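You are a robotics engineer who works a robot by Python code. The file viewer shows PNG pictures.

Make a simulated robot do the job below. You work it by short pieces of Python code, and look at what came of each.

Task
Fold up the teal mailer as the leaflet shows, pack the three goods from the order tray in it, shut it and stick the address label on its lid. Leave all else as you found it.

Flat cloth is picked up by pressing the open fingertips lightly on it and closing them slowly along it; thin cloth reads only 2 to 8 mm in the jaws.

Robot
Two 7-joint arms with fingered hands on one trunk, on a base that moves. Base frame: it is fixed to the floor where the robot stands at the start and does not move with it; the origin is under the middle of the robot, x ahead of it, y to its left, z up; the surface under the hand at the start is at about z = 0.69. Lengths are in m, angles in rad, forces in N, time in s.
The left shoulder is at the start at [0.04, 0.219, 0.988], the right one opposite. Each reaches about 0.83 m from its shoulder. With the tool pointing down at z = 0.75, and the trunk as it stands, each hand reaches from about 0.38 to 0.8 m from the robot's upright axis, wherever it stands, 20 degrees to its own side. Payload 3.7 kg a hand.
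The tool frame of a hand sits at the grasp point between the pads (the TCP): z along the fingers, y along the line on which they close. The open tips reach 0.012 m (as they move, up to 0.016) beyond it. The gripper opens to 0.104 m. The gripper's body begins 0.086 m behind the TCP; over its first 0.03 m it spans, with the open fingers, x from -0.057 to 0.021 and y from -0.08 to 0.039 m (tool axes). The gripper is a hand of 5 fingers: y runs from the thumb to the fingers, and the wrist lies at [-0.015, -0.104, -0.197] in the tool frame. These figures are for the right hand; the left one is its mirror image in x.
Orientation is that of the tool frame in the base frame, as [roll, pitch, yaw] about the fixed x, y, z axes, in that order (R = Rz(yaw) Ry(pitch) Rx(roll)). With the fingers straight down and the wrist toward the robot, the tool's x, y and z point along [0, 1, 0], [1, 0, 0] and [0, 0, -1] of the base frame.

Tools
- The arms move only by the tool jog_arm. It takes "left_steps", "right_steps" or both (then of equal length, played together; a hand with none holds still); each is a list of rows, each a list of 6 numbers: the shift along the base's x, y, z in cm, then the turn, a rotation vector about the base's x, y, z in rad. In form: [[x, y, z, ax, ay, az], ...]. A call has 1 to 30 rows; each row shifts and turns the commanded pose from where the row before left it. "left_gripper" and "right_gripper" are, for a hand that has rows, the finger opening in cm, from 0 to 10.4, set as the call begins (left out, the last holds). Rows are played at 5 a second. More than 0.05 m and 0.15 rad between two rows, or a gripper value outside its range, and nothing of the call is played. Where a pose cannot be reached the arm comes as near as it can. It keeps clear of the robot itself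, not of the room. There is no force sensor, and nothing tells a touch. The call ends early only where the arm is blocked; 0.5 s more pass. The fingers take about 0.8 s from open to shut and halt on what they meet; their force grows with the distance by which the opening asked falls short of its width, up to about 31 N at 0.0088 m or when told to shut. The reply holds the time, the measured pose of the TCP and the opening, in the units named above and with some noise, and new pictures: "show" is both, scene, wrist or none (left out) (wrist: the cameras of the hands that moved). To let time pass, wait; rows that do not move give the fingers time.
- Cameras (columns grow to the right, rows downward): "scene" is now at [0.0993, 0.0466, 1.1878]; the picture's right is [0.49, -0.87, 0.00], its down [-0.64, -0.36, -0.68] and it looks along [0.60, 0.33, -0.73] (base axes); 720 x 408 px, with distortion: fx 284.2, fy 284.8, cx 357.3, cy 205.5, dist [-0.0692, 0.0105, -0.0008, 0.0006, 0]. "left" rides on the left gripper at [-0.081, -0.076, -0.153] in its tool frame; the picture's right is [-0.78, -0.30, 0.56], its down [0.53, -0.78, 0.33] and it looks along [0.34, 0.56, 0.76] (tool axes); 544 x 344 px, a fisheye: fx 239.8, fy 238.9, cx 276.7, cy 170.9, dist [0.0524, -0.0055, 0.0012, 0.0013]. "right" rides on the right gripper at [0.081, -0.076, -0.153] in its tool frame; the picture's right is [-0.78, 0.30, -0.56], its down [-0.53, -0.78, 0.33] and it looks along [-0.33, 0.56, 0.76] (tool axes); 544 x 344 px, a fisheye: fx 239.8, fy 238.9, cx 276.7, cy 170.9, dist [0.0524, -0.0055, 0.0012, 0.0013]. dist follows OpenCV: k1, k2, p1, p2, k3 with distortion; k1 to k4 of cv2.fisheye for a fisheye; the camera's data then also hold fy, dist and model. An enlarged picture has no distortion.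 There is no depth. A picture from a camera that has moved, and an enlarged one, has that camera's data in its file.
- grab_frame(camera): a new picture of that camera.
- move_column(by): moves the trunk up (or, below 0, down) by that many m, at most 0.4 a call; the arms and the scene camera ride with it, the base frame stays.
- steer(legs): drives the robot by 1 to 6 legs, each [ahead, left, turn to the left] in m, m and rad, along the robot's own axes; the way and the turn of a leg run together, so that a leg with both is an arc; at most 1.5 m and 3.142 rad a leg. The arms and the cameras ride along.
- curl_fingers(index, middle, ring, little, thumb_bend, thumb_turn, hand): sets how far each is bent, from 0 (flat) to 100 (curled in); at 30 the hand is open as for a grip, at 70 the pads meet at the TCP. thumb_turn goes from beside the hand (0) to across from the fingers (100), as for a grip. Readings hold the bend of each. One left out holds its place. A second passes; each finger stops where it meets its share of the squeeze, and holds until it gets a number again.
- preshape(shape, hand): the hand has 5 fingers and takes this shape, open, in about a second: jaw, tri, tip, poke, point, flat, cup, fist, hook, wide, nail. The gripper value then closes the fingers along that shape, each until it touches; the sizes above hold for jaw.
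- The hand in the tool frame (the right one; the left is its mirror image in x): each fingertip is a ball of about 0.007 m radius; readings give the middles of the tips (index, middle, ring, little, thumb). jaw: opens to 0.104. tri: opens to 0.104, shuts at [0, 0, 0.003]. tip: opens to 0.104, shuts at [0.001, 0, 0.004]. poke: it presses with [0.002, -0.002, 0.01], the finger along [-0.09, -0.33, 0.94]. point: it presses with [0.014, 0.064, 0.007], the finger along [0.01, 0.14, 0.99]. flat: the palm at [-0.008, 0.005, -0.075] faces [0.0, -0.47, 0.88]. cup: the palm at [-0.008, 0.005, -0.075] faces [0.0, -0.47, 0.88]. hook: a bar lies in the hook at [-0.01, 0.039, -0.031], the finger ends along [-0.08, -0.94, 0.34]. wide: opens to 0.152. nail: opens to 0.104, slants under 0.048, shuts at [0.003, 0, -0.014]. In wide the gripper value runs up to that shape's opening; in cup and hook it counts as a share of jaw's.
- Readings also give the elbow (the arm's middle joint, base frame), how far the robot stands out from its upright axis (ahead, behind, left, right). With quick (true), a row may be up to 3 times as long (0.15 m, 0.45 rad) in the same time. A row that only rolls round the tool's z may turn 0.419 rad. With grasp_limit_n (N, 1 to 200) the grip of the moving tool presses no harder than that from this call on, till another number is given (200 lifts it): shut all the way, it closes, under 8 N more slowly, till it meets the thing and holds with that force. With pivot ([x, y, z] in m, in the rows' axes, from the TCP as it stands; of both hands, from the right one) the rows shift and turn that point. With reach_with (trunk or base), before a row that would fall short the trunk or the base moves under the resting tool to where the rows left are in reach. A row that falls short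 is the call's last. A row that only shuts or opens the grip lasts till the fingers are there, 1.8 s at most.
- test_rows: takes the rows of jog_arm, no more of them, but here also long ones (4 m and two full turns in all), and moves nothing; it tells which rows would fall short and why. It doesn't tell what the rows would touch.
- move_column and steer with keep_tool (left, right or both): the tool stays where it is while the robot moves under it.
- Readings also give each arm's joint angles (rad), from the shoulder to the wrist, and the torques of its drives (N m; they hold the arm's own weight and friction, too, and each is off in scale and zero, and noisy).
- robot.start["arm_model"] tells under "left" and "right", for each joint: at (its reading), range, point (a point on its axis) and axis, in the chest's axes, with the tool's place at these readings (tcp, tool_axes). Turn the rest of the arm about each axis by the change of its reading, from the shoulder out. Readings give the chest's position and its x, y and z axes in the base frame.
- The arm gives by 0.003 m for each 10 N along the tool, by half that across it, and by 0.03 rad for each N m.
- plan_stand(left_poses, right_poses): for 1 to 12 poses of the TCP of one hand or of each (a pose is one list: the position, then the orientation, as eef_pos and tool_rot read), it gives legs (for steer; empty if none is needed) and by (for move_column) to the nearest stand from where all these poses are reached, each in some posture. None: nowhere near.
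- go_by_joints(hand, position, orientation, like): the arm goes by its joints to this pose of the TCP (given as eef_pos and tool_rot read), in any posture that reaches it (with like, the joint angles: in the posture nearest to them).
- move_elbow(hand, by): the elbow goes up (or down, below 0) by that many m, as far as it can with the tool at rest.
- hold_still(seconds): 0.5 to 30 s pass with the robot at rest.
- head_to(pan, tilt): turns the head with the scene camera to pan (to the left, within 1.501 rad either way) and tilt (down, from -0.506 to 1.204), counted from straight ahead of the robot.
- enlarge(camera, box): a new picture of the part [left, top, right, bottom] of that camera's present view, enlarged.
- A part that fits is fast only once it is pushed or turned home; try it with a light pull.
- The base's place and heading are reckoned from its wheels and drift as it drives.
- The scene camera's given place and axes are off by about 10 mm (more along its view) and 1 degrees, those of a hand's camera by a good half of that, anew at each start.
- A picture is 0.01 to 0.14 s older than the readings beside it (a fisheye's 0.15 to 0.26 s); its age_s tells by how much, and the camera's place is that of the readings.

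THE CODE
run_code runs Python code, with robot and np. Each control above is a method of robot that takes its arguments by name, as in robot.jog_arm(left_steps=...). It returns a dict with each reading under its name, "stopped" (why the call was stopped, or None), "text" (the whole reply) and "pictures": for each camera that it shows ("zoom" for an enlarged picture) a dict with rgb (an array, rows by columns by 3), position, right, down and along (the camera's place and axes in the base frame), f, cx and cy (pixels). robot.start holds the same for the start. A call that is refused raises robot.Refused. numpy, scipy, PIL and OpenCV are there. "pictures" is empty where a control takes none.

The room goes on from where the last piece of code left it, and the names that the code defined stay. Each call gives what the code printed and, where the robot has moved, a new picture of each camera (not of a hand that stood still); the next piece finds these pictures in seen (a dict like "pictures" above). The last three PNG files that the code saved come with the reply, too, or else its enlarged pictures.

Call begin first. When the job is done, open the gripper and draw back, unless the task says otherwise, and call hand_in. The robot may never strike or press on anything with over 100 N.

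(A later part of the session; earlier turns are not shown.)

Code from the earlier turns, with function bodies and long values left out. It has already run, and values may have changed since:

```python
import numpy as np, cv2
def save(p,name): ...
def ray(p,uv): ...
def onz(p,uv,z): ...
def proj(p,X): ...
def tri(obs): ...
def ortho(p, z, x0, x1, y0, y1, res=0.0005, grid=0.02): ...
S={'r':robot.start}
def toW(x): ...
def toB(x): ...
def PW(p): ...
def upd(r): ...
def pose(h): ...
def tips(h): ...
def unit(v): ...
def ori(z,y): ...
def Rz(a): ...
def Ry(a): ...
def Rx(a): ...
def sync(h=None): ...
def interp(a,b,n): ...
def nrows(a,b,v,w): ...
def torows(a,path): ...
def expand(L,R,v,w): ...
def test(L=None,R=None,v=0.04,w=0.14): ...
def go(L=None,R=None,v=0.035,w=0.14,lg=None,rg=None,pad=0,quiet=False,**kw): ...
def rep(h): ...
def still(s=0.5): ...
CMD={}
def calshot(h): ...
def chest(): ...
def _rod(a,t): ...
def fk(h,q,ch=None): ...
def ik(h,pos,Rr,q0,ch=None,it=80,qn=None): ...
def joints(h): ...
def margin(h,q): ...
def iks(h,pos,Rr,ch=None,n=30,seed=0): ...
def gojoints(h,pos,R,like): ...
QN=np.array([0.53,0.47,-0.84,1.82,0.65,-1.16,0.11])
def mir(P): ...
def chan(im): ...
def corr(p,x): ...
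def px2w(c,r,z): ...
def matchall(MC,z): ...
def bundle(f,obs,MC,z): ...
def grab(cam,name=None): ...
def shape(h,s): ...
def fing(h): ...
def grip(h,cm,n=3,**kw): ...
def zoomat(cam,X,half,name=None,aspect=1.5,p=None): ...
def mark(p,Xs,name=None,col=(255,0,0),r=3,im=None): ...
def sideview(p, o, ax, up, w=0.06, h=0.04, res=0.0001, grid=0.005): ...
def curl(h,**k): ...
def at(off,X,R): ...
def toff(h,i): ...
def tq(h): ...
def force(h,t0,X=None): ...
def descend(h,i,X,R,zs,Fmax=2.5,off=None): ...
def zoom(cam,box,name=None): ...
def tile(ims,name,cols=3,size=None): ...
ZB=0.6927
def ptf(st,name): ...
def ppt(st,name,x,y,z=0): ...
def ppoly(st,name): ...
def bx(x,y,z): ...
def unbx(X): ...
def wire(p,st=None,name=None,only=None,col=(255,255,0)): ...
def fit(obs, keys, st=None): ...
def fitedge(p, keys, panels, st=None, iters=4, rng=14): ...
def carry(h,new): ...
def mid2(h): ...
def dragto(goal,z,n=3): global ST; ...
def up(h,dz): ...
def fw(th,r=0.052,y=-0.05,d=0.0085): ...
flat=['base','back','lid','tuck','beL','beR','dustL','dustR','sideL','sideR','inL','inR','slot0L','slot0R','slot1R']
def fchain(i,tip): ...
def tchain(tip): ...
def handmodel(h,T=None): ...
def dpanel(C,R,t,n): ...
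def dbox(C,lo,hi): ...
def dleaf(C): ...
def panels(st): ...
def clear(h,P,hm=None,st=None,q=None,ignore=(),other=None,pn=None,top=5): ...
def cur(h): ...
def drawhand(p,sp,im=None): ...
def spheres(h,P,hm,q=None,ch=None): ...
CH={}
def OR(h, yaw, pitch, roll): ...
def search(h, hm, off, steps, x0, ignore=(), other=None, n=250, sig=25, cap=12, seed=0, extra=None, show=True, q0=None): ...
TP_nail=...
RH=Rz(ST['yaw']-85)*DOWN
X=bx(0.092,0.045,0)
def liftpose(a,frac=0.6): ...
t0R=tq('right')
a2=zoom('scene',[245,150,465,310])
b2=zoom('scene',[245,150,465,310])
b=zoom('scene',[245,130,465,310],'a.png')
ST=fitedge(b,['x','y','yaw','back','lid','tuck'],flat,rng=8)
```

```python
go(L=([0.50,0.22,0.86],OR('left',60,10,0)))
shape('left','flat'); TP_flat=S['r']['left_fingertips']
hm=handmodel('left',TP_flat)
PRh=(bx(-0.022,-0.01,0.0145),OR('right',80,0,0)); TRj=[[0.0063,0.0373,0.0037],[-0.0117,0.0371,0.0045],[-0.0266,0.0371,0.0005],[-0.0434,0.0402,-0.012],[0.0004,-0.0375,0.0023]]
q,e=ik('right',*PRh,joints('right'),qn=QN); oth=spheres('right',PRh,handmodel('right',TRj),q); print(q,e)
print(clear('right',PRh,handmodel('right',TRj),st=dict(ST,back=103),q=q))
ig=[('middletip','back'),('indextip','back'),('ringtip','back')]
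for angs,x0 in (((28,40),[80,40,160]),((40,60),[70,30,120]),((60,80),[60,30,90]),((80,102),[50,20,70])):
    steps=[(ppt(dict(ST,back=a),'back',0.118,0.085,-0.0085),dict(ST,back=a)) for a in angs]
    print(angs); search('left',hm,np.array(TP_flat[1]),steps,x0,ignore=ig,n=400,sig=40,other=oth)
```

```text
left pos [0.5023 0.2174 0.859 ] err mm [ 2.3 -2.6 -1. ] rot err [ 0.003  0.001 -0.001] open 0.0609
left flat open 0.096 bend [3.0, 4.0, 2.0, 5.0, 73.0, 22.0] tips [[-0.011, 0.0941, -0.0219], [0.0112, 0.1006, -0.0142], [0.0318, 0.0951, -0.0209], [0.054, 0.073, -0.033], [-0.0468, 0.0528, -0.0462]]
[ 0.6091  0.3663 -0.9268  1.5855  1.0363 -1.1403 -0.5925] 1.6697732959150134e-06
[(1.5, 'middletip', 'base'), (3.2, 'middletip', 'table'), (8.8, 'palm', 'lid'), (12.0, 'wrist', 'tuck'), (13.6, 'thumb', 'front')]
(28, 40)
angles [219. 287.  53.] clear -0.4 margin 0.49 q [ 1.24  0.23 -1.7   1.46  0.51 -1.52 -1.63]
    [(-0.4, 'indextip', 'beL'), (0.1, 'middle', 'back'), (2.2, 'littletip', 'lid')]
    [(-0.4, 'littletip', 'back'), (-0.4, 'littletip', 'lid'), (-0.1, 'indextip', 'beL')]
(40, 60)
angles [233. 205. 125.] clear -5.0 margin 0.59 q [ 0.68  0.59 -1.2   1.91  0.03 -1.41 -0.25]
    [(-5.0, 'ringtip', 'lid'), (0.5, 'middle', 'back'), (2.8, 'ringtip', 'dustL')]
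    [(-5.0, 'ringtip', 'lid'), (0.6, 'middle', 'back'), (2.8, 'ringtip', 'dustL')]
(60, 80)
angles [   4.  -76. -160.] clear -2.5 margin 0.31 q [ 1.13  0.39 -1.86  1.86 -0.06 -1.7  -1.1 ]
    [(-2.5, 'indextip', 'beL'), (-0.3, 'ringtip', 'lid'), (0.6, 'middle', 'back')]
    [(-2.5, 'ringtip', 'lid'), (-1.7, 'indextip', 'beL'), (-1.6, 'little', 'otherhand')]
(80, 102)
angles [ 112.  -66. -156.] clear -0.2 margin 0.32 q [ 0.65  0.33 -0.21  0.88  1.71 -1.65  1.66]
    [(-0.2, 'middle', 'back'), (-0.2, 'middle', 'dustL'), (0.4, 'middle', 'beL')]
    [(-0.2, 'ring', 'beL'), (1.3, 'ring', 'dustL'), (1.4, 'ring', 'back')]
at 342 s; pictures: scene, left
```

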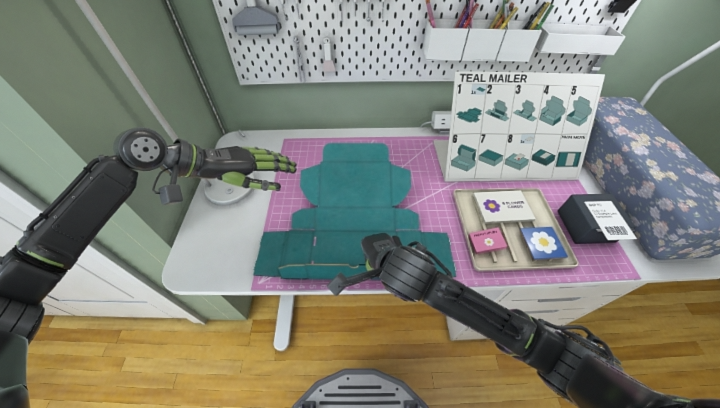

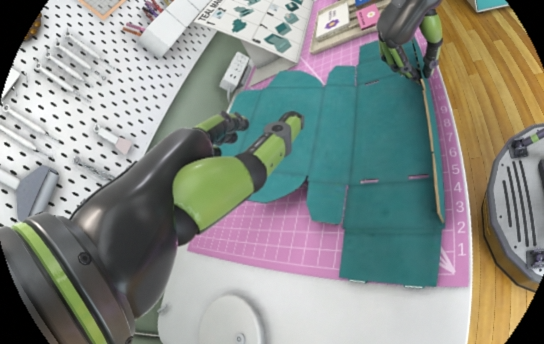

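```python
lib8='''
def dense(hm):
    C,r,nm=hm; Cs=[C];rs=[r];ns=[nm]
    d=np.linalg.norm(np.diff(C,axis=0),axis=1); ok=(d<0.017)&(d>0.004)&np.array([a[:4]==b[:4] for a,b in zip(nm[:-1],nm[1:])])&(r[:-1]<0.015)
    Cs.append(((C[:-1]+C[1:])/2)[ok]); rs.append(((r[:-1]+r[1:])/2)[ok]); ns.append(nm[1:][ok])
    return np.vstack(Cs),np.concatenate(rs),np.concatenate(ns)
def multi(h,hm,off,steps,starts,**kw):
    out=[]
    for k,x0 in enumerate(starts):
        x=search(h,hm,off,steps,x0,seed=k,show=False,**kw); R=OR(h,*x); ch=CH.get('ch') or chest(); res=[]
        for X,s in (steps[0],steps[-1]):
            q,e=ik(h,*at(off,X,R),QN,ch,qn=QN); res.append((clear(h,at(off,X,R),hm,st=s,q=q,ignore=kw.get('ignore',()),other=kw.get('other'),top=2),round(e,3),round(float(margin(h,q).min()),2)))
        print('  ',np.round(x),res)
'''
open('lib8.py','w').write(lib8); exec(lib8)
TP_idx0=[[-0.011,0.0941,-0.0219],[0.0089,-0.0073,-0.0586],[0.0247,-0.0103,-0.0632],[0.0368,-0.009,-0.0668],[-0.0686,-0.0715,-0.0255]]
TP_two=[[-0.0073,0.0704,-0.0022],[0.0107,0.0729,0.002],[0.0247,-0.0103,-0.0632],[0.0368,-0.009,-0.0668],[-0.0686,-0.0715,-0.0255]]
TP_i45=[[-0.0063,0.0373,0.0037],[0.0089,-0.0073,-0.0586],[0.0247,-0.0103,-0.0632],[0.0368,-0.009,-0.0668],[-0.0686,-0.0715,-0.0255]]
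c,Rc=chest(); CH['ch']=(c+[0.0,0,-0.06],Rc)
for nm,TP,i in (('idx0',TP_idx0,0),('two',TP_two,1),('i45',TP_i45,0),('nail',TP_nail,4)):
    hm=dense(handmodel('left',TP)); ig=[(('index','middle','','','thumb')[i]+'tip','back'),('indextip' if i==1 else 'zz','back')]
    for angs in ((45,55),(65,80),(85,102)):
        steps=[(ppt(dict(ST,back=a),'back',0.119,0.096,-0.0095),dict(ST,back=a)) for a in angs]
        print(nm,angs); multi('left',hm,np.array(TP[i]),steps,[[30,10,60],[0,0,70],[60,30,60]],ignore=ig,n=150,sig=20,other=oth)
```

```text
idx0 (45, 55)
   [ 89. -27. -53.] [([(-0.8, 'index', 'back'), (0.4, 'indextip', 'beL')], 0.0, 0.74), ([(-0.8, 'index', 'back'), (0.4, 'indextip', 'beL')], 0.0, 0.71)]
   [ 35. -35.  80.] [([(0.1, 'index', 'beL'), (0.2, 'index', 'dustL')], 0.0, 0.3), ([(1.6, 'index', 'dustL'), (2.0, 'index', 'beL')], 0.0, 0.31)]
   [100. -41. -51.] [([(-0.8, 'index', 'back'), (0.6, 'indextip', 'beL')], 0.0, 0.8), ([(-0.8, 'index', 'back'), (0.6, 'indextip', 'beL')], 0.0, 0.77)]
idx0 (65, 80)
   [ 39. -23.  75.] [([(3.0, 'indextip', 'beL'), (3.7, 'index', 'dustL')], 0.0, 0.3), ([(3.7, 'indextip', 'beL'), (5.3, 'indextip', 'lid')], 0.0, 0.31)]
   [ 37. -32.  82.] [([(3.2, 'indextip', 'beL'), (4.9, 'index', 'dustL')], 0.0, 0.3), ([(3.6, 'indextip', 'beL'), (5.3, 'indextip', 'lid')], 0.0, 0.32)]
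   [ 76. -19. -77.] [([(-0.9, 'index', 'back'), (0.5, 'indextip', 'beL')], 0.0, 0.53), ([(-0.9, 'index', 'back'), (0.3, 'indextip', 'lid')], 0.0, 0.48)]
idx0 (85, 102)
   [ 39. -27.  69.] [([(4.1, 'indextip', 'beL'), (4.4, 'index', 'dustL')], 0.0, 0.3), ([(4.6, 'indextip', 'beL'), (5.3, 'indextip', 'lid')], 0.0, 0.32)]
   [ 42. -17.  64.] [([(4.0, 'indextip', 'beL'), (5.1, 'indextip', 'lid')], 0.0, 0.32), ([(4.5, 'indextip', 'beL'), (5.3, 'indextip', 'lid')], 0.0, 0.34)]
   [ 38. -27.  71.] [([(4.0, 'indextip', 'beL'), (5.3, 'indextip', 'lid')], 0.0, 0.32), ([(4.4, 'indextip', 'beL'), (5.3, 'indextip', 'lid')], 0.0, 0.34)]
two (45, 55)
   [23.  6. 60.] [([(-3.0, 'little', 'beL'), (-3.0, 'middle', 'dustL')], 0.0, 0.73), ([(-3.1, 'indextip', 'lid'), (-2.6, 'indextip', 'dustL')], 0.0, 0.74)]
   [-3. 25. 21.] [([(-3.2, 'palm', 'feL'), (-3.1, 'middletip', 'beL')], 0.0, 0.55), ([(-3.6, 'middletip', 'lid'), (-3.5, 'middletip', 'beL')], 0.0, 0.54)]
   [32. 25.  9.] [([(-4.3, 'thumbtip', 'sideL'), (-4.0, 'thumbtip', 'base')], 0.0, 0.72), ([(-4.8, 'middletip', 'lid'), (-4.6, 'middle', 'back')], 0.0, 0.68)]
two (65, 80)
   [ 74. -11. -67.] [([(-1.3, 'middle', 'back'), (-0.2, 'indextip', 'beL')], 0.0, 0.5), ([(-1.6, 'indextip', 'beL'), (-1.6, 'middle', 'back')], 0.0, 0.45)]
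   [ 34. -48.  94.] [([(4.3, 'middletip', 'beL'), (5.3, 'middletip', 'lid')], 0.0, 0.3), ([(4.4, 'middletip', 'beL'), (5.3, 'middletip', 'lid')], 0.0, 0.32)]
   [33. 26. 49.] [([(-3.1, 'little', 'beL'), (-3.1, 'middle', 'dustL')], 0.0, 0.68), ([(-3.1, 'index', 'dustL'), (-3.1, 'indextip', 'lid')], 0.0, 0.68)]
two (85, 102)
   [51. 37. 27.] [([(-4.8, 'middle', 'dustL'), (-4.8, 'ring', 'beL')], 0.0, 0.64), ([(-4.8, 'index', 'dustL'), (-3.5, 'indextip', 'lid')], 0.0, 0.65)]
   [ 24. -35.  65.] [([(4.6, 'middletip', 'beL'), (5.1, 'palm', 'dustL')], 0.0, 0.41), ([(4.6, 'middletip', 'beL'), (5.3, 'middletip', 'lid')], 0.0, 0.42)]
   [49. 38. 28.] [([(-4.4, 'middle', 'dustL'), (-4.4, 'ring', 'beL')], 0.0, 0.65), ([(-4.4, 'index', 'dustL'), (-3.4, 'indextip', 'lid')], 0.0, 0.65)]
i45 (45, 55)
   [ 31. -30.  64.] [([(-0.6, 'palm', 'dustL'), (-0.2, 'middle', 'beL')], 0.0, 0.38), ([(1.7, 'middle', 'beL'), (5.3, 'indextip', 'lid')], 0.0, 0.37)]
   [16.  9.  7.] [([(-7.3, 'index', 'lid'), (-6.8, 'index', 'dustL')], 0.0, 0.7), ([(-7.4, 'index', 'lid'), (-6.9, 'index', 'dustL')], 0.0, 0.66)]
   [37. 26. 10.] [([(-7.7, 'index', 'lid'), (-7.4, 'index', 'dustL')], 0.0, 0.9), ([(-7.7, 'index', 'lid'), (-7.4, 'index', 'dustL')], 0.0, 0.86)]
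i45 (65, 80)
   [ 37. -24.  58.] [([(4.6, 'indextip', 'beL'), (5.3, 'indextip', 'lid')], 0.0, 0.33), ([(4.6, 'indextip', 'beL'), (5.3, 'indextip', 'lid')], 0.0, 0.33)]
   [45.  1. 54.] [([(4.6, 'indextip', 'beL'), (4.8, 'palm', 'dustL')], 0.0, 0.39), ([(4.6, 'indextip', 'beL'), (5.3, 'indextip', 'lid')], 0.0, 0.39)]
   [ 40. -20.  57.] [([(4.6, 'indextip', 'beL'), (5.3, 'indextip', 'lid')], 0.0, 0.34), ([(4.6, 'indextip', 'beL'), (5.3, 'indextip', 'lid')], 0.0, 0.33)]
i45 (85, 102)
   [51. 14. 42.] [([(4.6, 'indextip', 'beL'), (5.1, 'indextip', 'lid')], 0.0, 0.45), ([(4.6, 'indextip', 'beL'), (5.3, 'indextip', 'lid')], 0.0, 0.46)]
   [ 45. -16.  44.] [([(4.6, 'indextip', 'beL'), (5.3, 'indextip', 'lid')], 0.0, 0.35), ([(4.6, 'indextip', 'beL'), (5.3, 'indextip', 'lid')], 0.0, 0.35)]
   [50. -8. 50.] [([(4.6, 'indextip', 'beL'), (5.3, 'indextip', 'lid')], 0.0, 0.31), ([(4.6, 'indextip', 'beL'), (5.3, 'indextip', 'lid')], 0.0, 0.32)]
nail (45, 55)
   [-6. -9. 55.] [([(0.1, 'indextip', 'dustL'), (0.3, 'little', 'table')], 0.0, 0.73), ([(0.5, 'thumbtip', 'beL'), (1.7, 'palm', 'dustL')], 0.0, 0.74)]
   [-6. -6. 59.] [([(-0.5, 'indextip', 'dustL'), (-0.5, 'little', 'table')], 0.0, 0.72), ([(0.3, 'thumbtip', 'beL'), (2.9, 'indextip', 'dustL')], 0.0, 0.73)]
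   [149.   2. -51.] [([(1.4, 'thumb', 'beL'), (1.8, 'thumb', 'dustL')], 0.0, 0.3), ([(1.6, 'thumb', 'dustL'), (3.1, 'thumb', 'beL')], 0.0, 0.32)]
nail (65, 80)
   [-13.   1.  63.] [([(1.7, 'thumbtip', 'beL'), (2.2, 'indextip', 'dustL')], 0.0, 0.69), ([(1.5, 'thumbtip', 'beL'), (2.3, 'thumbtip', 'lid')], 0.0, 0.69)]
   [-13.   3.  63.] [([(1.6, 'thumbtip', 'beL'), (1.7, 'indextip', 'dustL')], 0.0, 0.7), ([(1.5, 'thumbtip', 'beL'), (2.5, 'thumbtip', 'lid')], 0.0, 0.7)]
   [-12.  -3.  56.] [([(1.5, 'ringtip', 'beL'), (3.1, 'indextip', 'dustL')], 0.0, 0.7), ([(1.5, 'thumbtip', 'beL'), (1.6, 'thumbtip', 'lid')], 0.0, 0.71)]
nail (85, 102)
   [-13.  17.  70.] [([(1.4, 'thumbtip', 'beL'), (3.6, 'thumbtip', 'lid')], 0.0, 0.56), ([(1.4, 'thumbtip', 'beL'), (1.6, 'thumbtip', 'lid')], 0.0, 0.58)]
   [-13.  22.  65.] [([(1.5, 'indextip', 'dustL'), (1.6, 'ringtip', 'beL')], 0.0, 0.62), ([(1.5, 'thumbtip', 'beL'), (2.2, 'thumbtip', 'lid')], 0.0, 0.66)]
   [-9. 54.  3.] [([(-9.0, 'middle', 'dustL'), (-8.8, 'index', 'lid')], 0.0, 0.77), ([(-9.2, 'little', 'dustL'), (-7.6, 'palm', 'lid')], 0.0, 0.71)]
at 342 s; pictures: none, as the robot has not moved
```

```python
CH.clear()
hm=dense(handmodel('left',TP_nail)); off=np.array(TP_nail[4])
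PRh=(bx(-0.015,-0.03,0.0145),OR('right',80,0,0)); q,e=ik('right',*PRh,joints('right'),qn=QN); oth=spheres('right',PRh,handmodel('right',TRj),q)
def lidR(st): return ptf(st,'lid')[0]
for yaw,pit,lag in ((70,25,1.0),(70,30,0.7),(60,30,0.7),(80,30,0.7),(70,35,0.5)):
    print(yaw,pit,lag)
    for a in (27.7,42,56):
        s=dict(ST,back=a,lid=-4.5+(a-27.7)*0.3,dustL=(a-27.7)*0.3); ang=23+(a+s['lid']-23)*lag
        R=Rz(ST['yaw'])*Ry(-ang)*OR('left',yaw,pit,0); P=at(off,ppt(s,'dustL',0.147,0.114,-0.0088),R); q,e=ik('left',*P,QN,qn=QN)
        print('   ',a,clear('left',P,hm,st=s,q=q,other=oth,ignore=[('thumbtip','dustL')],top=4),round(e,3),np.round(q,2))
```

```text
70 25 1.0
    27.7 [(-1.4, 'thumb', 'beL'), (4.9, 'index', 'lid'), (5.2, 'index', 'dustL'), (8.8, 'thumb', 'table')] 0.0 [ 0.55  0.19 -0.18  0.96  1.51 -1.04 -1.88]
    42 [(-1.1, 'thumb', 'beL'), (6.2, 'index', 'lid'), (6.4, 'index', 'dustL'), (13.2, 'thumbtip', 'back')] 0.0 [ 0.85  0.64 -1.39  1.15  0.12  0.53  0.19]
    56 [(-8.7, 'cam', 'inL'), (-7.0, 'cam', 'table'), (-0.7, 'thumb', 'beL'), (-0.5, 'cam', 'stripL')] 0.0 [ 0.64  0.65 -1.14  1.23  0.1   0.61 -0.2 ]
70 30 0.7
    27.7 [(-1.3, 'thumb', 'beL'), (6.5, 'index', 'lid'), (6.6, 'index', 'dustL'), (7.0, 'thumb', 'table')] 0.0 [ 0.57  0.16 -0.09  0.87  1.56 -1.13 -2.  ]
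    42 [(-0.5, 'thumb', 'beL'), (7.6, 'index', 'dustL'), (7.7, 'index', 'lid'), (13.2, 'thumbtip', 'back')] 0.0 [ 0.88  0.62 -1.43  1.06  0.1   0.65  0.32]
    56 [(0.3, 'thumb', 'beL'), (8.3, 'index', 'dustL'), (8.6, 'index', 'lid'), (12.3, 'cam', 'inL')] 0.0 [ 0.75  0.67 -1.26  1.19  0.1   0.66  0.04]
60 30 0.7
    27.7 [(-7.6, 'thumb', 'beL'), (5.5, 'thumb', 'table'), (6.5, 'index', 'dustL'), (6.5, 'index', 'lid')] 0.0 [ 0.46  0.13 -0.04  1.    1.56 -0.98 -1.93]
    42 [(-6.7, 'thumb', 'beL'), (7.3, 'index', 'dustL'), (7.3, 'index', 'lid'), (8.0, 'cam', 'feL')] 0.0 [ 0.75  0.62 -1.26  1.13  0.2   0.57  0.2 ]
    56 [(-5.1, 'thumb', 'beL'), (-0.7, 'cam', 'feL'), (2.0, 'cam', 'inL'), (2.4, 'cam', 'stripL')] 0.0 [ 0.61  0.63 -1.1   1.2   0.18  0.65 -0.05]
80 30 0.7
    27.7 [(5.1, 'thumb', 'beL'), (6.5, 'index', 'lid'), (6.6, 'index', 'dustL'), (8.5, 'thumb', 'table')] 0.0 [ 0.69  0.17 -0.14  0.71  1.54 -1.26 -2.09]
    42 [(5.7, 'thumb', 'beL'), (7.9, 'index', 'dustL'), (8.0, 'index', 'lid'), (13.2, 'thumbtip', 'back')] 0.0 [ 0.53  0.19 -0.11  0.99  1.58 -1.22 -2.19]
    56 [(5.9, 'thumb', 'beL'), (8.9, 'index', 'dustL'), (9.2, 'index', 'lid'), (13.0, 'thumbtip', 'back')] 0.0 [ 0.89  0.68 -1.43  1.17  0.    0.68  0.13]
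70 35 0.5
    27.7 [(-1.6, 'thumb', 'beL'), (5.2, 'thumb', 'table'), (8.0, 'index', 'dustL'), (8.0, 'index', 'lid')] 0.0 [ 0.6   0.14 -0.02  0.76  1.6  -1.21 -2.11]
    42 [(-0.2, 'thumb', 'beL'), (8.7, 'index', 'dustL'), (8.9, 'index', 'lid'), (13.2, 'thumbtip', 'back')] 0.0 [ 0.49  0.13  0.02  0.96  1.63 -1.21 -2.19]
    56 [(0.4, 'thumb', 'beL'), (4.4, 'ring', 'dustL'), (9.3, 'index', 'lid'), (13.0, 'thumbtip', 'back')] 0.0 [ 0.8   0.65 -1.32  1.11  0.08  0.76  0.2 ]
at 342 s; pictures: none, as the robot has not moved
```

```python
upd(robot.jog_arm(right_steps=[[0]*6]*3,right_gripper=5.0,grasp_limit_n=200))
go(R=up('right',0.09),L=([0.46,0.22,0.88],OR('left',60,10,0)))
go(R=([0.42,-0.12,0.85],OR('right',50,0,0)),rg=6.0)
shape('left','nail'); grip('left',3.0); curl('left',index=100,middle=100,ring=100,little=100)
r=upd(robot.steer(legs=[[0.08,0,0]])); print(r['robot x, y, heading'],r['stands out'],toW(r['chest position'])); still(0.5); sync()
upd(robot.head_to(pan=0.0,tilt=1.0))
b=zoom('scene',[235,120,485,310]); ST=fitedge(b,['x','y','yaw','back','lid','tuck'],flat,rng=14); wire(b,name='a.png')
```

```text
left pos [0.4616 0.218  0.8785] err mm [ 1.6 -2.  -1.5] rot err [ 0.004 -0.001 -0.001] open 0.0
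right pos [ 0.3795 -0.0284  0.8278] err mm [-1.6  0.5  0.1] rot err [0.004 0.005 0.001] open 0.0503
right pos [ 0.4197 -0.1208  0.8523] err mm [-0.3 -0.8  2.3] rot err [0.002 0.001 0.001] open 0.0598
left nail open 0.0913 bend [31.0, 92.0, 92.0, 92.0, 32.0, 91.0] tips [[-0.0007, 0.0595, 0.0016], [0.0087, -0.0027, -0.045], [0.0252, -0.0079, -0.0489], [0.0381, -0.0092, -0.0544], [-0.0062, -0.0528, 0.003]]
left nail open 0.0288 bend [70.0, 93.0, 95.0, 96.0, 50.0, 100.0] tips [[-0.0019, 0.021, -0.0129], [0.009, -0.004, -0.0472], [0.025, -0.0069, -0.0558], [0.0366, -0.0071, -0.0615], [-0.0021, -0.0233, -0.0148]]
left fingers open 0.0127 bend [89.0, 100.0, 100.0, 100.0, 50.0, 100.0] tips [[-0.0055, -0.0104, -0.0396], [0.0091, -0.0074, -0.0564], [0.024, -0.0094, -0.0615], [0.0365, -0.0102, -0.0665], [-0.0021, -0.0233, -0.0148]]
[-0.0046, 0.5907, 0.172] [0.523, 0.366, 0.564, 0.494] [ 0.0787 -0.0002  1.1263]
{'x': 0.446, 'y': 0.0093, 'yaw': -0.5, 'back': 26.8, 'lid': -5.6, 'tuck': -1.2} n 263 med px 0.48
at 354 s; pictures: scene, right, left, a.png
```

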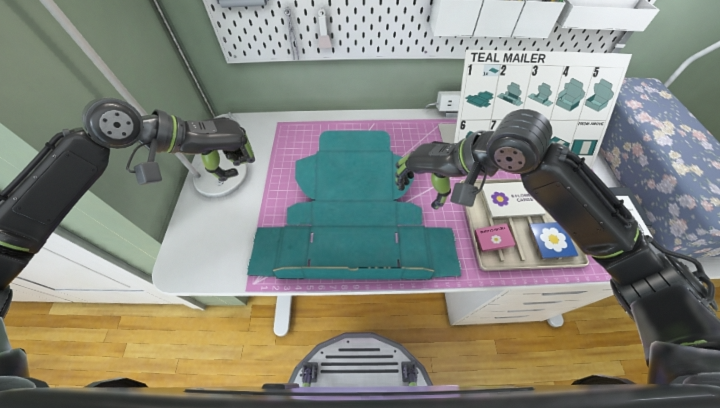

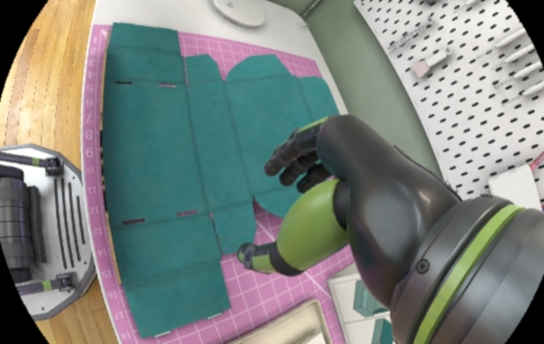

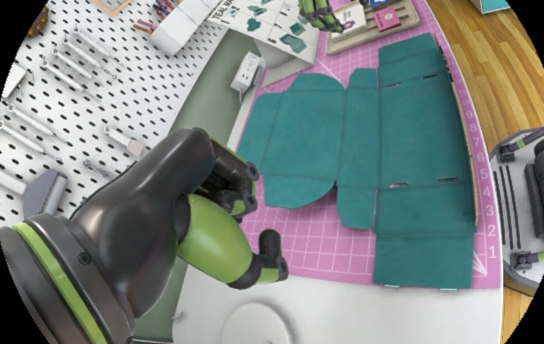

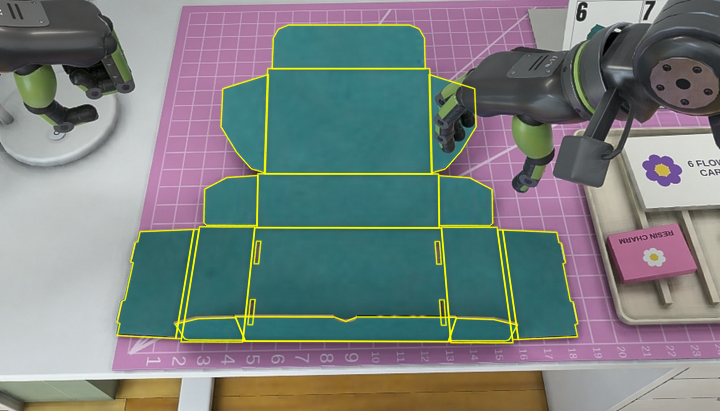

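```python
def hold(h,x,y,yaw=80,N=18,zs=(0.702,0.698,0.694,0.691,0.688),above=0.10,zb=0.0):
    R=Rz(ST['yaw'])*OR(h,yaw,0,0); X=bx(x,y,0); K=h[0].upper()
    go(**{K:([X[0],X[1],max(ZB+above,0)],R)},quiet=True); go(**{K:([X[0],X[1],0.712+zb],R)},v=0.015,quiet=True); still(); t0=tq(h)
    for z in zs:
        go(**{K:([X[0],X[1],z+zb],R)},v=0.004,quiet=True); F=force(h,t0)
        if F[2]>N: break
    print('hold',h,z,np.round(F,1),np.round((pose(h)[0]-CMD[h][0])*1000,1)); return t0
def release(h,dz=0.10):
    K=h[0].upper(); p,R=CMD[h]; go(**{K:([p[0],p[1],0.72],R)},v=0.008,quiet=True); go(**{K:([p[0],p[1],ZB+dz],R)},quiet=True)
t0R=hold('right',-0.012,-0.025,80,N=17)
off=toff('left',4); hm=dense(handmodel('left'))
def lidpose(s,y=0.114,x=0.147,d=0.0088,lag=0.7):
    ang=21.5+(s['back']+s['lid']-21.5)*lag
    return at(off,ppt(s,'dustL',x,y,-d),Rz(ST['yaw'])*Ry(-ang)*OR('left',80,28,0))
P2_=lidpose(ST,y=0.165,x=0.142,d=0.012); P1_=(P2_[0]+[0,0.02,0.05],P2_[1]); P3_=lidpose(ST,d=0.012)
for P in interp(P1_,P2_,3)+interp(P2_,P3_,4):
    q,e=ik('left',*P,joints('left')); print(clear('left',P,hm,q=q,other=cur('right'),top=3),round(e,3),np.round(q,2))
print(test(L=[P1_,P2_,P3_]))
```

```text
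hold right 0.698 [-2.5 -2.1 19.9] [1.2 1.6 9.4]
[(36.4, 'thumbtip', 'dustL'), (36.5, 'thumb', 'table'), (39.5, 'thumbtip', 'beL')] 0.0 [ 0.46  0.63 -0.53  1.28  1.98 -1.03 -1.86]
[(19.8, 'thumb', 'table'), (26.9, 'thumbtip', 'beL'), (29.8, 'thumbtip', 'dustL')] 0.0 [ 0.45  0.6  -0.54  1.24  1.98 -1.02 -1.91]
[(3.2, 'thumb', 'table'), (15.5, 'middle', 'dustL'), (18.5, 'index', 'beL')] 0.0 [ 0.45  0.57 -0.54  1.19  1.98 -1.02 -1.95]
[(3.6, 'thumb', 'table'), (12.7, 'middle', 'dustL'), (15.8, 'index', 'beL')] 0.0 [ 0.46  0.55 -0.56  1.2   1.96 -1.   -1.93]
[(4.1, 'thumb', 'table'), (9.4, 'thumbtip', 'dustL'), (14.5, 'thumbtip', 'beL')] 0.0 [ 0.46  0.53 -0.57  1.21  1.94 -0.97 -1.91]
[(3.9, 'thumbtip', 'dustL'), (4.5, 'thumb', 'table'), (10.1, 'thumb', 'beL')] 0.0 [ 0.47  0.52 -0.59  1.22  1.93 -0.95 -1.89]
[(3.5, 'thumbtip', 'dustL'), (5.0, 'thumb', 'table'), (5.3, 'thumb', 'beL')] 0.0 [ 0.47  0.5  -0.61  1.23  1.91 -0.93 -1.87]
every row is in reach
left fingertips at the last pose, as now bent (base frame): [[0.457, 0.802, 0.758], [0.47, 0.808, 0.762], [0.48, 0.817, 0.77], [0.488, 0.823, 0.779], [0.478, 0.802, 0.717]]
at 359 s; pictures: scene, right
```

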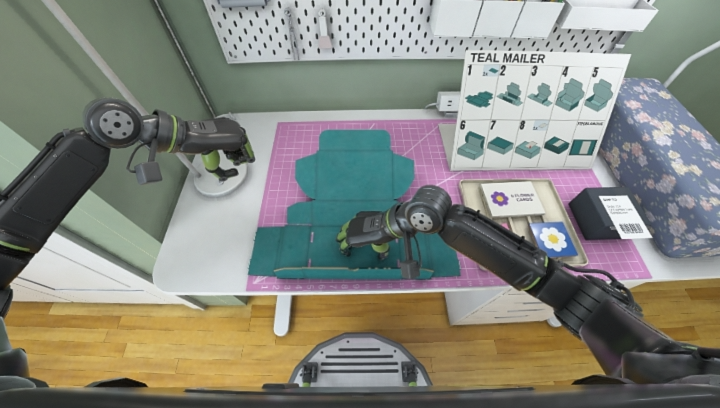

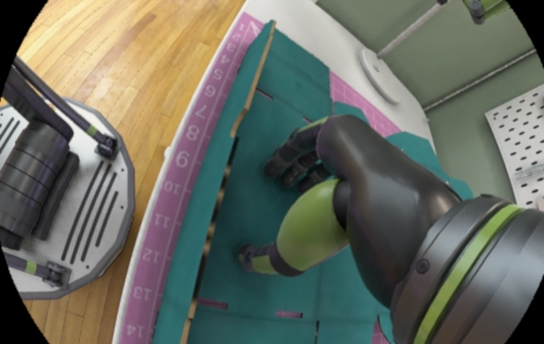

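```python
go(L=P1_); go(L=P2_,v=0.012); still(); t0L=tq('left')
a=zoomat('left',tips('left')[4],70,aspect=1)
go(L=P3_,v=0.008); print(force('left',t0L))
b=zoomat('left',tips('left')[4],70,aspect=1); tile([a,b],'a.png')
```

```text
left pos [0.593  0.1674 0.7668] err mm [-0.2  1.2  1.9] rot err [-0.001 -0.     0.003] open 0.0313
left pos [0.589  0.1477 0.7146] err mm [-4.2  1.5 -0.3] rot err [-0.001 -0.     0.003] open 0.0313
left pos [0.5962 0.0949 0.7182] err mm [-1.1 -0.2  1.4] rot err [-0.001 -0.     0.003] open 0.0314
[-1.5986  1.8568  1.1331]
at 365 s; pictures: scene, right, left, a.png
```

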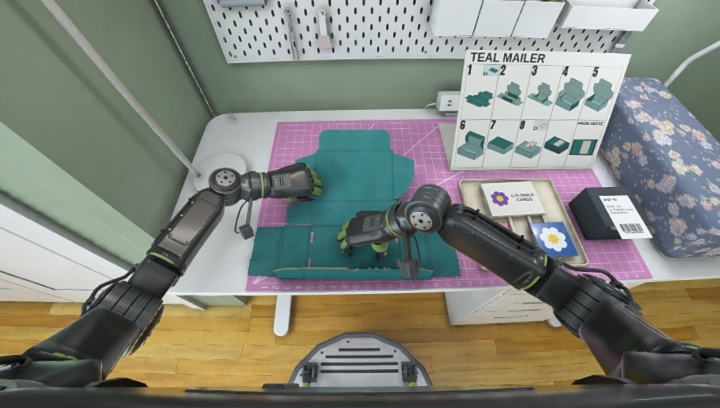

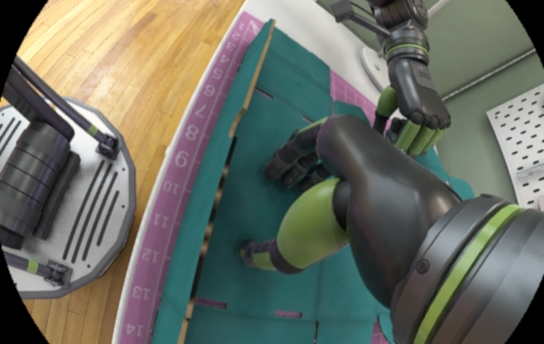

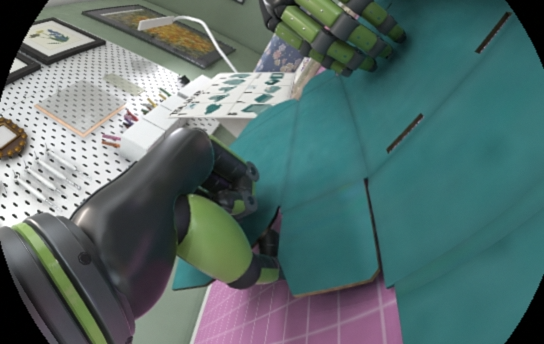

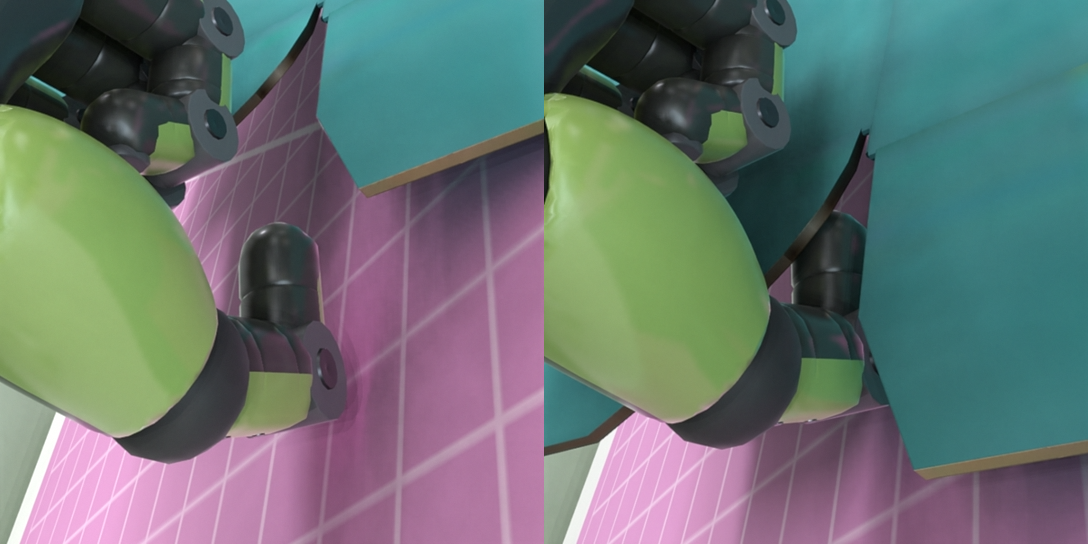

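```python
def sA(a): return dict(ST,back=a,lid=-5.6+(a-27)*0.25,dustL=(a-27)*0.25)
path=[lidpose(sA(a),y=0.112,x=0.147) for a in np.arange(27,45.1,0.5)]
go(L=path); print(force('left',t0L)); a1=zoom('scene',[235,120,485,310]); a2=zoomat('left',tips('left')[4],70,aspect=1)
tile([wire(a1,sA(45)),a2],'a.png')
```

```text
left pos [0.5823 0.0941 0.7486] err mm [-0.2  0.1  2.2] rot err [-0.004  0.002 -0.002] open 0.0322
[ 0.4499  1.7441 -1.5232]
at 373 s; pictures: scene, left, a.png
```

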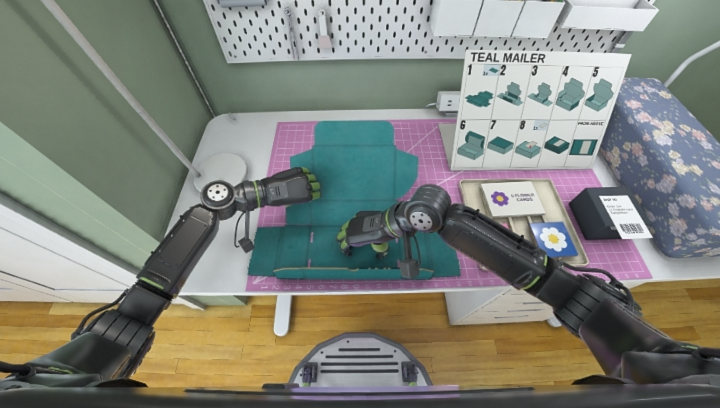

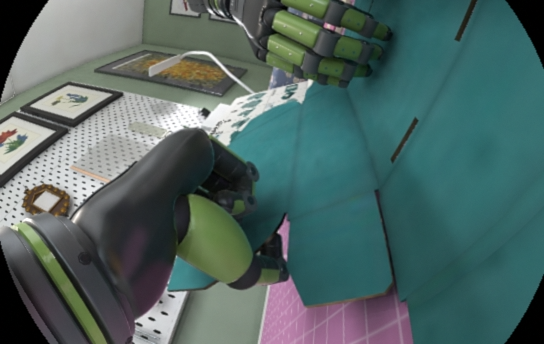

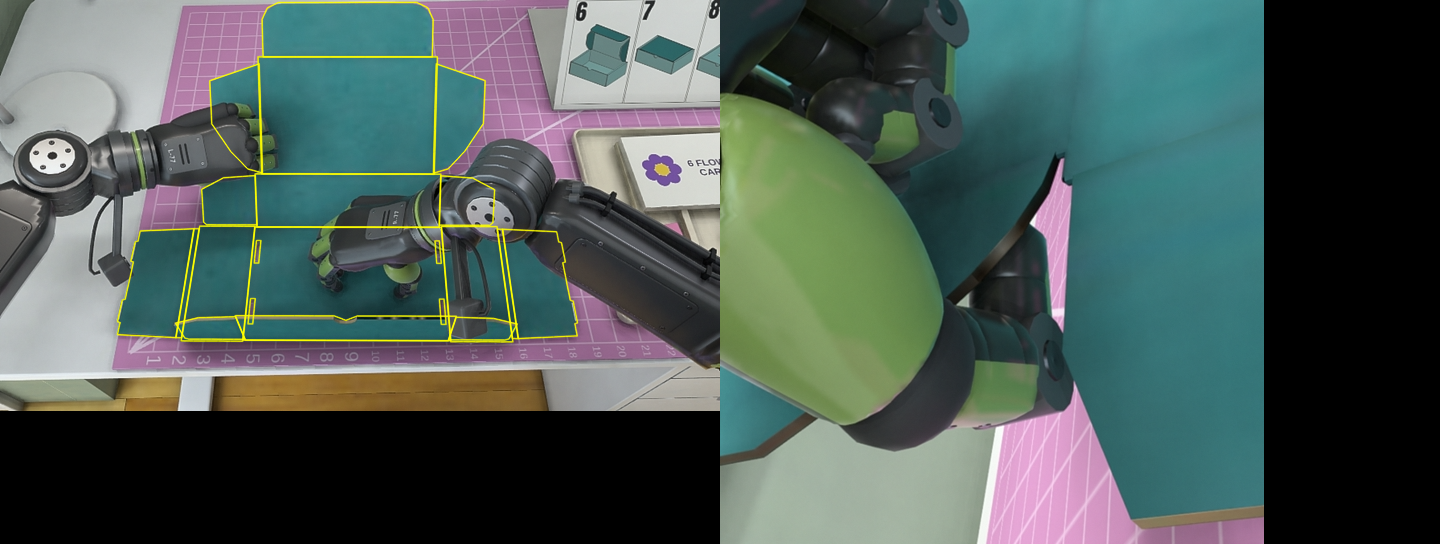

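```python
s=fitedge(a1,['back','lid','tuck','dustL'],flat,st=sA(45),rng=8)
def lidpose2(s,ang,y=0.112,x=0.147,d=0.0088,yaw=80,pit=28):
    return at(off,ppt(s,'dustL',x,y,-d),Rz(ST['yaw'])*Ry(-ang)*OR('left',yaw,pit,0))
for a in (45,55,65,75,85):
  for ang,yaw,pit in ((37,80,28),(45,80,28),(52,85,25),(60,90,20)):
    P=lidpose2(sA(a),ang,yaw=yaw,pit=pit); q,e=ik('left',*P,joints('left'))
    print(a,ang,yaw,pit,clear('left',P,hm,st=sA(a),q=q,other=cur('right'),ignore=[('thumbtip','dustL')],top=3),round(e,3),np.round(q,2))
  print('  right',clear('right',pose('right'),st=sA(a),q=joints('right'),ignore=[('','base'),('','table'),('','front')],top=2))
```

```text
{'back': 45.3, 'lid': -1.9, 'tuck': -6.4, 'dustL': 3.0} n 191 med px 0.5
45 37 80 28 [(5.1, 'thumb', 'beL'), (8.4, 'thumbtip', 'lid'), (10.0, 'thumb', 'dustL')] 0.0 [ 0.3   0.52 -0.46  1.46  1.87 -0.85 -2.06]
45 45 80 28 [(4.2, 'thumb', 'beL'), (8.4, 'thumbtip', 'lid'), (10.5, 'thumb', 'dustL')] 0.0 [ 0.24  0.48 -0.41  1.47  1.9  -0.84 -2.26]
45 52 85 25 [(6.1, 'thumb', 'beL'), (8.4, 'thumbtip', 'lid'), (8.9, 'thumb', 'dustL')] 0.0 [ 0.23  0.5  -0.43  1.51  1.83 -0.81 -2.34]
45 60 90 20 [(6.4, 'thumb', 'dustL'), (7.2, 'thumb', 'beL'), (8.4, 'thumbtip', 'lid')] 0.0 [ 0.19  0.51 -0.46  1.59  1.71 -0.7  -2.39]
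  right [(29.0, 'littletip', 'back'), (36.2, 'thumb', 'sideR')]
55 37 80 28 [(4.7, 'ring', 'dustL'), (5.8, 'thumb', 'beL'), (8.4, 'thumbtip', 'lid')] 0.0 [ 0.27  0.55 -0.46  1.54  1.85 -0.83 -2.01]
55 45 80 28 [(5.5, 'thumb', 'beL'), (8.4, 'thumbtip', 'lid'), (9.4, 'ring', 'dustL')] 0.0 [ 0.21  0.52 -0.41  1.55  1.89 -0.82 -2.21]
55 52 85 25 [(7.9, 'thumb', 'beL'), (8.4, 'thumbtip', 'lid'), (8.8, 'thumb', 'dustL')] 0.0 [ 0.2   0.53 -0.43  1.59  1.82 -0.78 -2.28]
55 60 90 20 [(6.7, 'thumb', 'dustL'), (8.4, 'thumbtip', 'lid'), (9.7, 'thumb', 'beL')] 0.0 [ 0.17  0.55 -0.46  1.66  1.69 -0.68 -2.33]
  right [(28.5, 'littletip', 'back'), (36.2, 'thumb', 'sideR')]
65 37 80 28 [(-5.4, 'little', 'dustL'), (1.0, 'ring', 'lid'), (5.8, 'thumb', 'beL')] 0.0 [ 0.24  0.58 -0.46  1.62  1.84 -0.81 -1.97]
65 45 80 28 [(1.5, 'ring', 'dustL'), (6.0, 'thumb', 'beL'), (7.3, 'ring', 'lid')] 0.0 [ 0.17  0.55 -0.4   1.63  1.88 -0.79 -2.17]
65 52 85 25 [(6.4, 'ring', 'dustL'), (8.4, 'thumbtip', 'lid'), (8.7, 'thumb', 'beL')] 0.0 [ 0.16  0.56 -0.43  1.67  1.8  -0.76 -2.24]
65 60 90 20 [(6.5, 'thumb', 'dustL'), (8.4, 'thumbtip', 'lid'), (11.1, 'thumb', 'beL')] 0.0 [ 0.14  0.59 -0.46  1.73  1.67 -0.65 -2.28]
  right [(26.8, 'littletip', 'back'), (36.2, 'thumb', 'sideR')]
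75 37 80 28 [(-9.4, 'little', 'dustL'), (-8.5, 'ring', 'lid'), (4.6, 'thumb', 'beL')] 0.0 [ 0.2   0.62 -0.45  1.69  1.83 -0.78 -1.94]
75 45 80 28 [(-8.5, 'little', 'dustL'), (-1.9, 'little', 'lid'), (5.5, 'thumb', 'beL')] 0.0 [ 0.13  0.58 -0.4   1.7   1.87 -0.77 -2.14]
75 52 85 25 [(-2.7, 'little', 'dustL'), (3.0, 'ring', 'lid'), (8.4, 'thumb', 'beL')] 0.0 [ 0.13  0.6  -0.42  1.73  1.79 -0.74 -2.21]
75 60 90 20 [(4.2, 'ring', 'dustL'), (7.5, 'ring', 'lid'), (11.3, 'thumb', 'beL')] 0.0 [ 0.1   0.62 -0.46  1.8   1.65 -0.63 -2.25]
  right [(24.1, 'littletip', 'back'), (33.1, 'little', 'lid')]
85 37 80 28 [(-18.3, 'palm', 'dustL'), (-8.6, 'ring', 'lid'), (3.0, 'thumb', 'beL')] 0.0 [ 0.15  0.64 -0.44  1.75  1.83 -0.76 -1.92]
85 45 80 28 [(-11.1, 'palm', 'dustL'), (-8.2, 'ring', 'lid'), (3.8, 'thumb', 'beL')] 0.0 [ 0.09  0.61 -0.39  1.76  1.87 -0.75 -2.13]
85 52 85 25 [(-9.5, 'little', 'dustL'), (-8.3, 'little', 'lid'), (7.0, 'thumb', 'beL')] 0.0 [ 0.08  0.62 -0.41  1.79  1.79 -0.71 -2.2 ]
85 60 90 20 [(-5.6, 'little', 'dustL'), (-1.3, 'little', 'lid'), (10.4, 'thumb', 'beL')] 0.0 [ 0.06  0.65 -0.46  1.86  1.64 -0.61 -2.22]
  right [(19.6, 'palm', 'lid'), (20.4, 'littletip', 'back')]
at 373 s; pictures: none, as the robot has not moved
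```

```python
path=[lidpose2(sA(a),37+(a-45)/23*21,yaw=80+(a-45)/23*9,pit=28-(a-45)/23*7) for a in np.arange(45.5,68.1,0.4)]
go(L=path); still(20); a1=zoom('scene',[235,110,485,310]); a2=zoomat('left',tips('left')[4],70,aspect=1)
s=fitedge(a1,['back','lid','tuck','dustL'],flat,st=sA(68),rng=10)
go(L=[lidpose2(sA(a),58,yaw=89,pit=21) for a in (65,62,59,56)],v=0.004)
P=lidpose2(sA(56),58,yaw=89,pit=21); go(L=(P[0]+[0,0.085,0.0],P[1]),v=0.012)
b=zoom('scene',[235,110,485,310]); ST=fitedge(b,['x','y','yaw','back','lid','tuck','dustL'],flat,st=dict(s,back=58),rng=20,iters=6)
tile([wire(a1,s),wire(b)],'a.png')
```

```text
left pos [0.5559 0.0944 0.7659] err mm [ 2.1 -0.3  0.6] rot err [-0.009  0.002 -0.002] open 0.0322
{'back': 70.3, 'lid': -3.1, 'tuck': 5.2, 'dustL': 7.4} n 199 med px 0.5
left pos [0.5693 0.094  0.7561] err mm [-0.4 -0.1  0.7] rot err [-0.003  0.004 -0.002] open 0.0315
left pos [0.5703 0.1806 0.7582] err mm [0.7 1.4 2.8] rot err [-0.003  0.004 -0.002] open 0.0311
{'x': 0.4454, 'y': 0.0097, 'yaw': -0.5, 'back': 46.2, 'lid': 0.8, 'tuck': -5.3, 'dustL': 1.7} n 215 med px 0.5
at 409 s; pictures: scene, left, a.png
```

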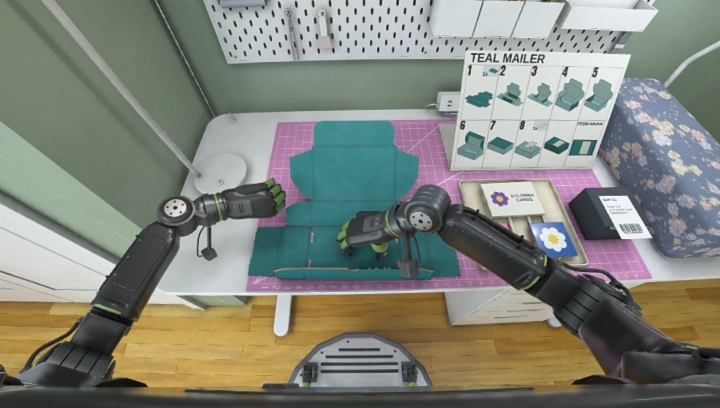

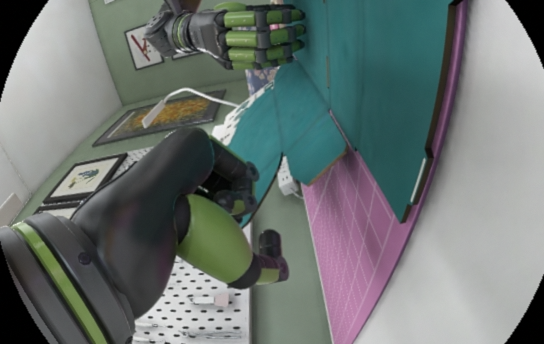

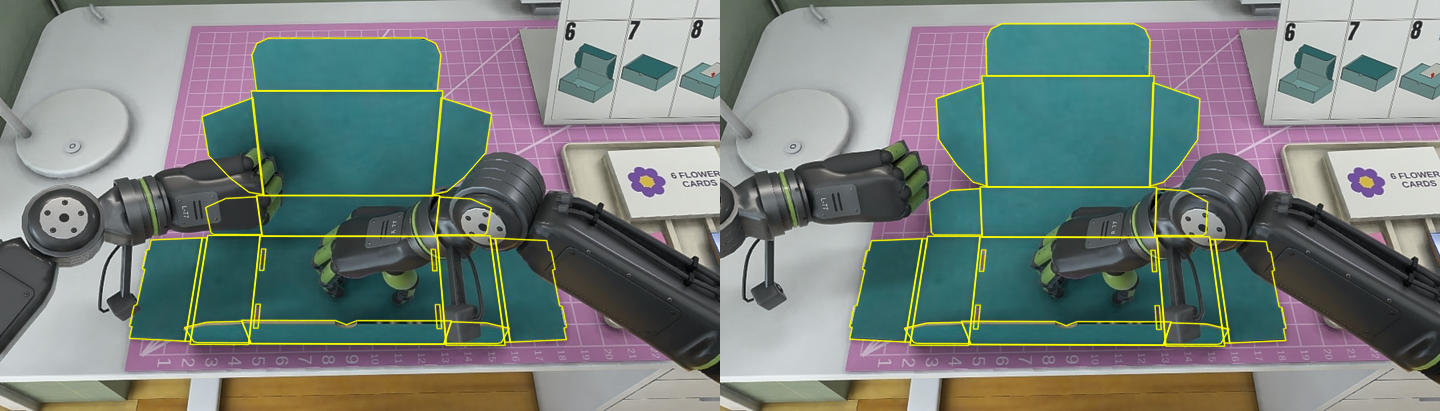

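```python
ST.update(back=47,lid=-2,tuck=-1,dustL=2)
TR3=[[0.006,0.056,0.0035],[-0.011,0.056,0.004],[-0.028,0.056,0.0],[-0.043,0.057,-0.019],[0.0,-0.06,0.002]]
for yaw in (10,25,40):
    Rr=Rz(ST['yaw'])*OR('right',yaw,0,0); P=at(np.array(TR3[1]),bx(-0.025,0.01,0.011),Rr); q,e=ik('right',*P,joints('right'),qn=QN)
    print(yaw,clear('right',P,handmodel('right',TR3),st=dict(ST,back=122),q=q,ignore=[('','base'),('indextip','table'),('middletip','table')],top=4),np.round(q,2),round(e,3))
Rr=Rz(ST['yaw'])*OR('right',25,0,0); PRh=at(np.array(TR3[1]),bx(-0.025,0.01,0.011),Rr); q,e=ik('right',*PRh,joints('right'),qn=QN); oth=spheres('right',PRh,handmodel('right',TR3),q)
TP_two45=[[-0.0063,0.0373,0.0037],[0.0117,0.0371,0.0045],[0.0247,-0.0103,-0.0632],[0.0368,-0.009,-0.0668],[-0.0686,-0.0715,-0.0255]]
TP_i30=[[-0.006,0.059,0.003]]+TP_i45[1:]
for nm,TP,i in (('i30',TP_i30,0),('i45',TP_i45,0),('two45',TP_two45,1)):
    hm=dense(handmodel('left',TP)); ig=[('indextip','*'),('middletip','*')] if i else [('indextip','*')]
    for angs in ((45,55),(65,85),(95,122)):
        steps=[(ppt(dict(ST,back=a),'back',0.119,0.096,-0.0095),dict(ST,back=a)) for a in angs]
        print(nm,angs); multi('left',hm,np.array(TP[i]),steps,[[35,-30,70],[40,-20,55]],ignore=ig,n=150,sig=15,other=oth)
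```

```text
10 [(8.2, 'ringtip', 'table'), (13.7, 'index', 'front'), (30.3, 'little', 'lid'), (41.7, 'little', 'back')] [ 0.05  0.18 -1.07  2.09 -0.38 -1.55  0.86] 0.0
25 [(8.2, 'ringtip', 'table'), (10.3, 'index', 'front'), (23.1, 'little', 'lid'), (33.9, 'little', 'back')] [ 0.06  0.3  -1.01  2.16 -0.16 -1.41  0.64] 0.0
40 [(8.2, 'ringtip', 'table'), (8.3, 'index', 'front'), (16.4, 'little', 'lid'), (27.2, 'little', 'back')] [ 0.13  0.43 -0.98  2.18  0.11 -1.28  0.42] 0.0
i30 (45, 55)
   [ 25. -67.  81.] [([(9.6, 'index', 'beL'), (10.2, 'index', 'back')], 0.0, 0.3), ([(10.0, 'middle', 'dustL'), (10.7, 'middle', 'beL')], 0.0, 0.31)]
   [ 28.  19. -10.] [([(-4.5, 'thumbtip', 'base'), (-3.0, 'index', 'back')], 0.0, 0.5), ([(-4.7, 'index', 'lid'), (-4.5, 'index', 'back')], 0.0, 0.46)]
i30 (65, 85)
   [ 53. -19.  57.] [([(10.2, 'index', 'lid'), (10.2, 'palm', 'dustL')], 0.0, 0.26), ([(14.1, 'middle', 'beL'), (14.8, 'index', 'back')], 0.0, 0.27)]
   [ 51. -22.  57.] [([(10.7, 'index', 'lid'), (10.7, 'middle', 'beL')], 0.0, 0.26), ([(14.4, 'middle', 'beL'), (15.1, 'index', 'back')], 0.0, 0.26)]
i30 (95, 122)
   [ 56. -16.  48.] [([(15.4, 'index', 'back'), (15.4, 'index', 'dustL')], 0.0, 0.31), ([(16.6, 'thumbtip', 'dustL'), (18.5, 'index', 'back')], 0.0, 0.34)]
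   [ 54. -16.  52.] [([(15.8, 'index', 'back'), (15.8, 'index', 'lid')], 0.0, 0.31), ([(16.9, 'thumbtip', 'dustL'), (18.4, 'index', 'back')], 0.0, 0.34)]
i45 (45, 55)
   [ 39. -42.  70.] [([(6.0, 'middle', 'beL'), (6.1, 'palm', 'dustL')], 0.0, 0.29), ([(7.8, 'ring', 'beL'), (10.5, 'middle', 'dustL')], 0.0, 0.28)]
   [26.  6. -4.] [([(-7.4, 'index', 'lid'), (-2.4, 'index', 'back')], 0.0, 0.54), ([(-7.4, 'index', 'lid'), (-1.8, 'index', 'dustL')], 0.0, 0.51)]
i45 (65, 85)
   [ 50. -16.  60.] [([(13.7, 'index', 'dustL'), (13.7, 'index', 'lid')], 0.0, 0.3), ([(17.1, 'index', 'back'), (17.2, 'middle', 'beL')], 0.0, 0.31)]
   [ 51. -13.  59.] [([(13.0, 'index', 'lid'), (13.1, 'index', 'dustL')], 0.0, 0.31), ([(16.6, 'index', 'back'), (16.8, 'index', 'lid')], 0.0, 0.31)]
i45 (95, 122)
   [56. -3. 54.] [([(16.6, 'index', 'back'), (16.7, 'index', 'lid')], 0.0, 0.32), ([(18.3, 'index', 'back'), (18.6, 'thumbtip', 'dustL')], 0.0, 0.35)]
   [ 42. -26.  64.] [([(13.7, 'thumb', 'dustL'), (13.9, 'ring', 'beL')], 0.0, 0.37), ([(13.6, 'thumbtip', 'dustL'), (13.8, 'ring', 'beL')], 0.0, 0.4)]
two45 (45, 55)
   [ 37. -49.  79.] [([(5.6, 'palm', 'dustL'), (5.6, 'ring', 'beL')], 0.0, 0.29), ([(7.4, 'ring', 'beL'), (11.8, 'thumb', 'dustL')], 0.0, 0.29)]
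   [32. 36. 13.] [([(-7.6, 'middle', 'dustL'), (-7.6, 'middle', 'lid')], 0.0, 0.8), ([(-7.7, 'middle', 'dustL'), (-7.7, 'middle', 'lid')], 0.0, 0.76)]
two45 (65, 85)
   [ 43. -29.  72.] [([(12.5, 'ring', 'beL'), (12.6, 'index', 'lid')], 0.0, 0.3), ([(12.5, 'thumb', 'dustL'), (15.7, 'ring', 'beL')], 0.0, 0.31)]
   [ 43. -29.  72.] [([(12.4, 'index', 'lid'), (12.7, 'ring', 'beL')], 0.0, 0.3), ([(12.8, 'thumb', 'dustL'), (15.9, 'ring', 'beL')], 0.0, 0.31)]
two45 (95, 122)
   [47. -1. 63.] [([(13.2, 'index', 'lid'), (13.5, 'ring', 'beL')], 0.0, 0.39), ([(13.2, 'thumbtip', 'dustL'), (14.7, 'ring', 'beL')], 0.0, 0.41)]
   [ 46. -19.  69.] [([(17.9, 'ring', 'beL'), (18.8, 'middle', 'back')], 0.0, 0.32), ([(16.8, 'middle', 'back'), (17.7, 'thumbtip', 'dustL')], 0.0, 0.35)]
at 409 s; pictures: none, as the robot has not moved
```

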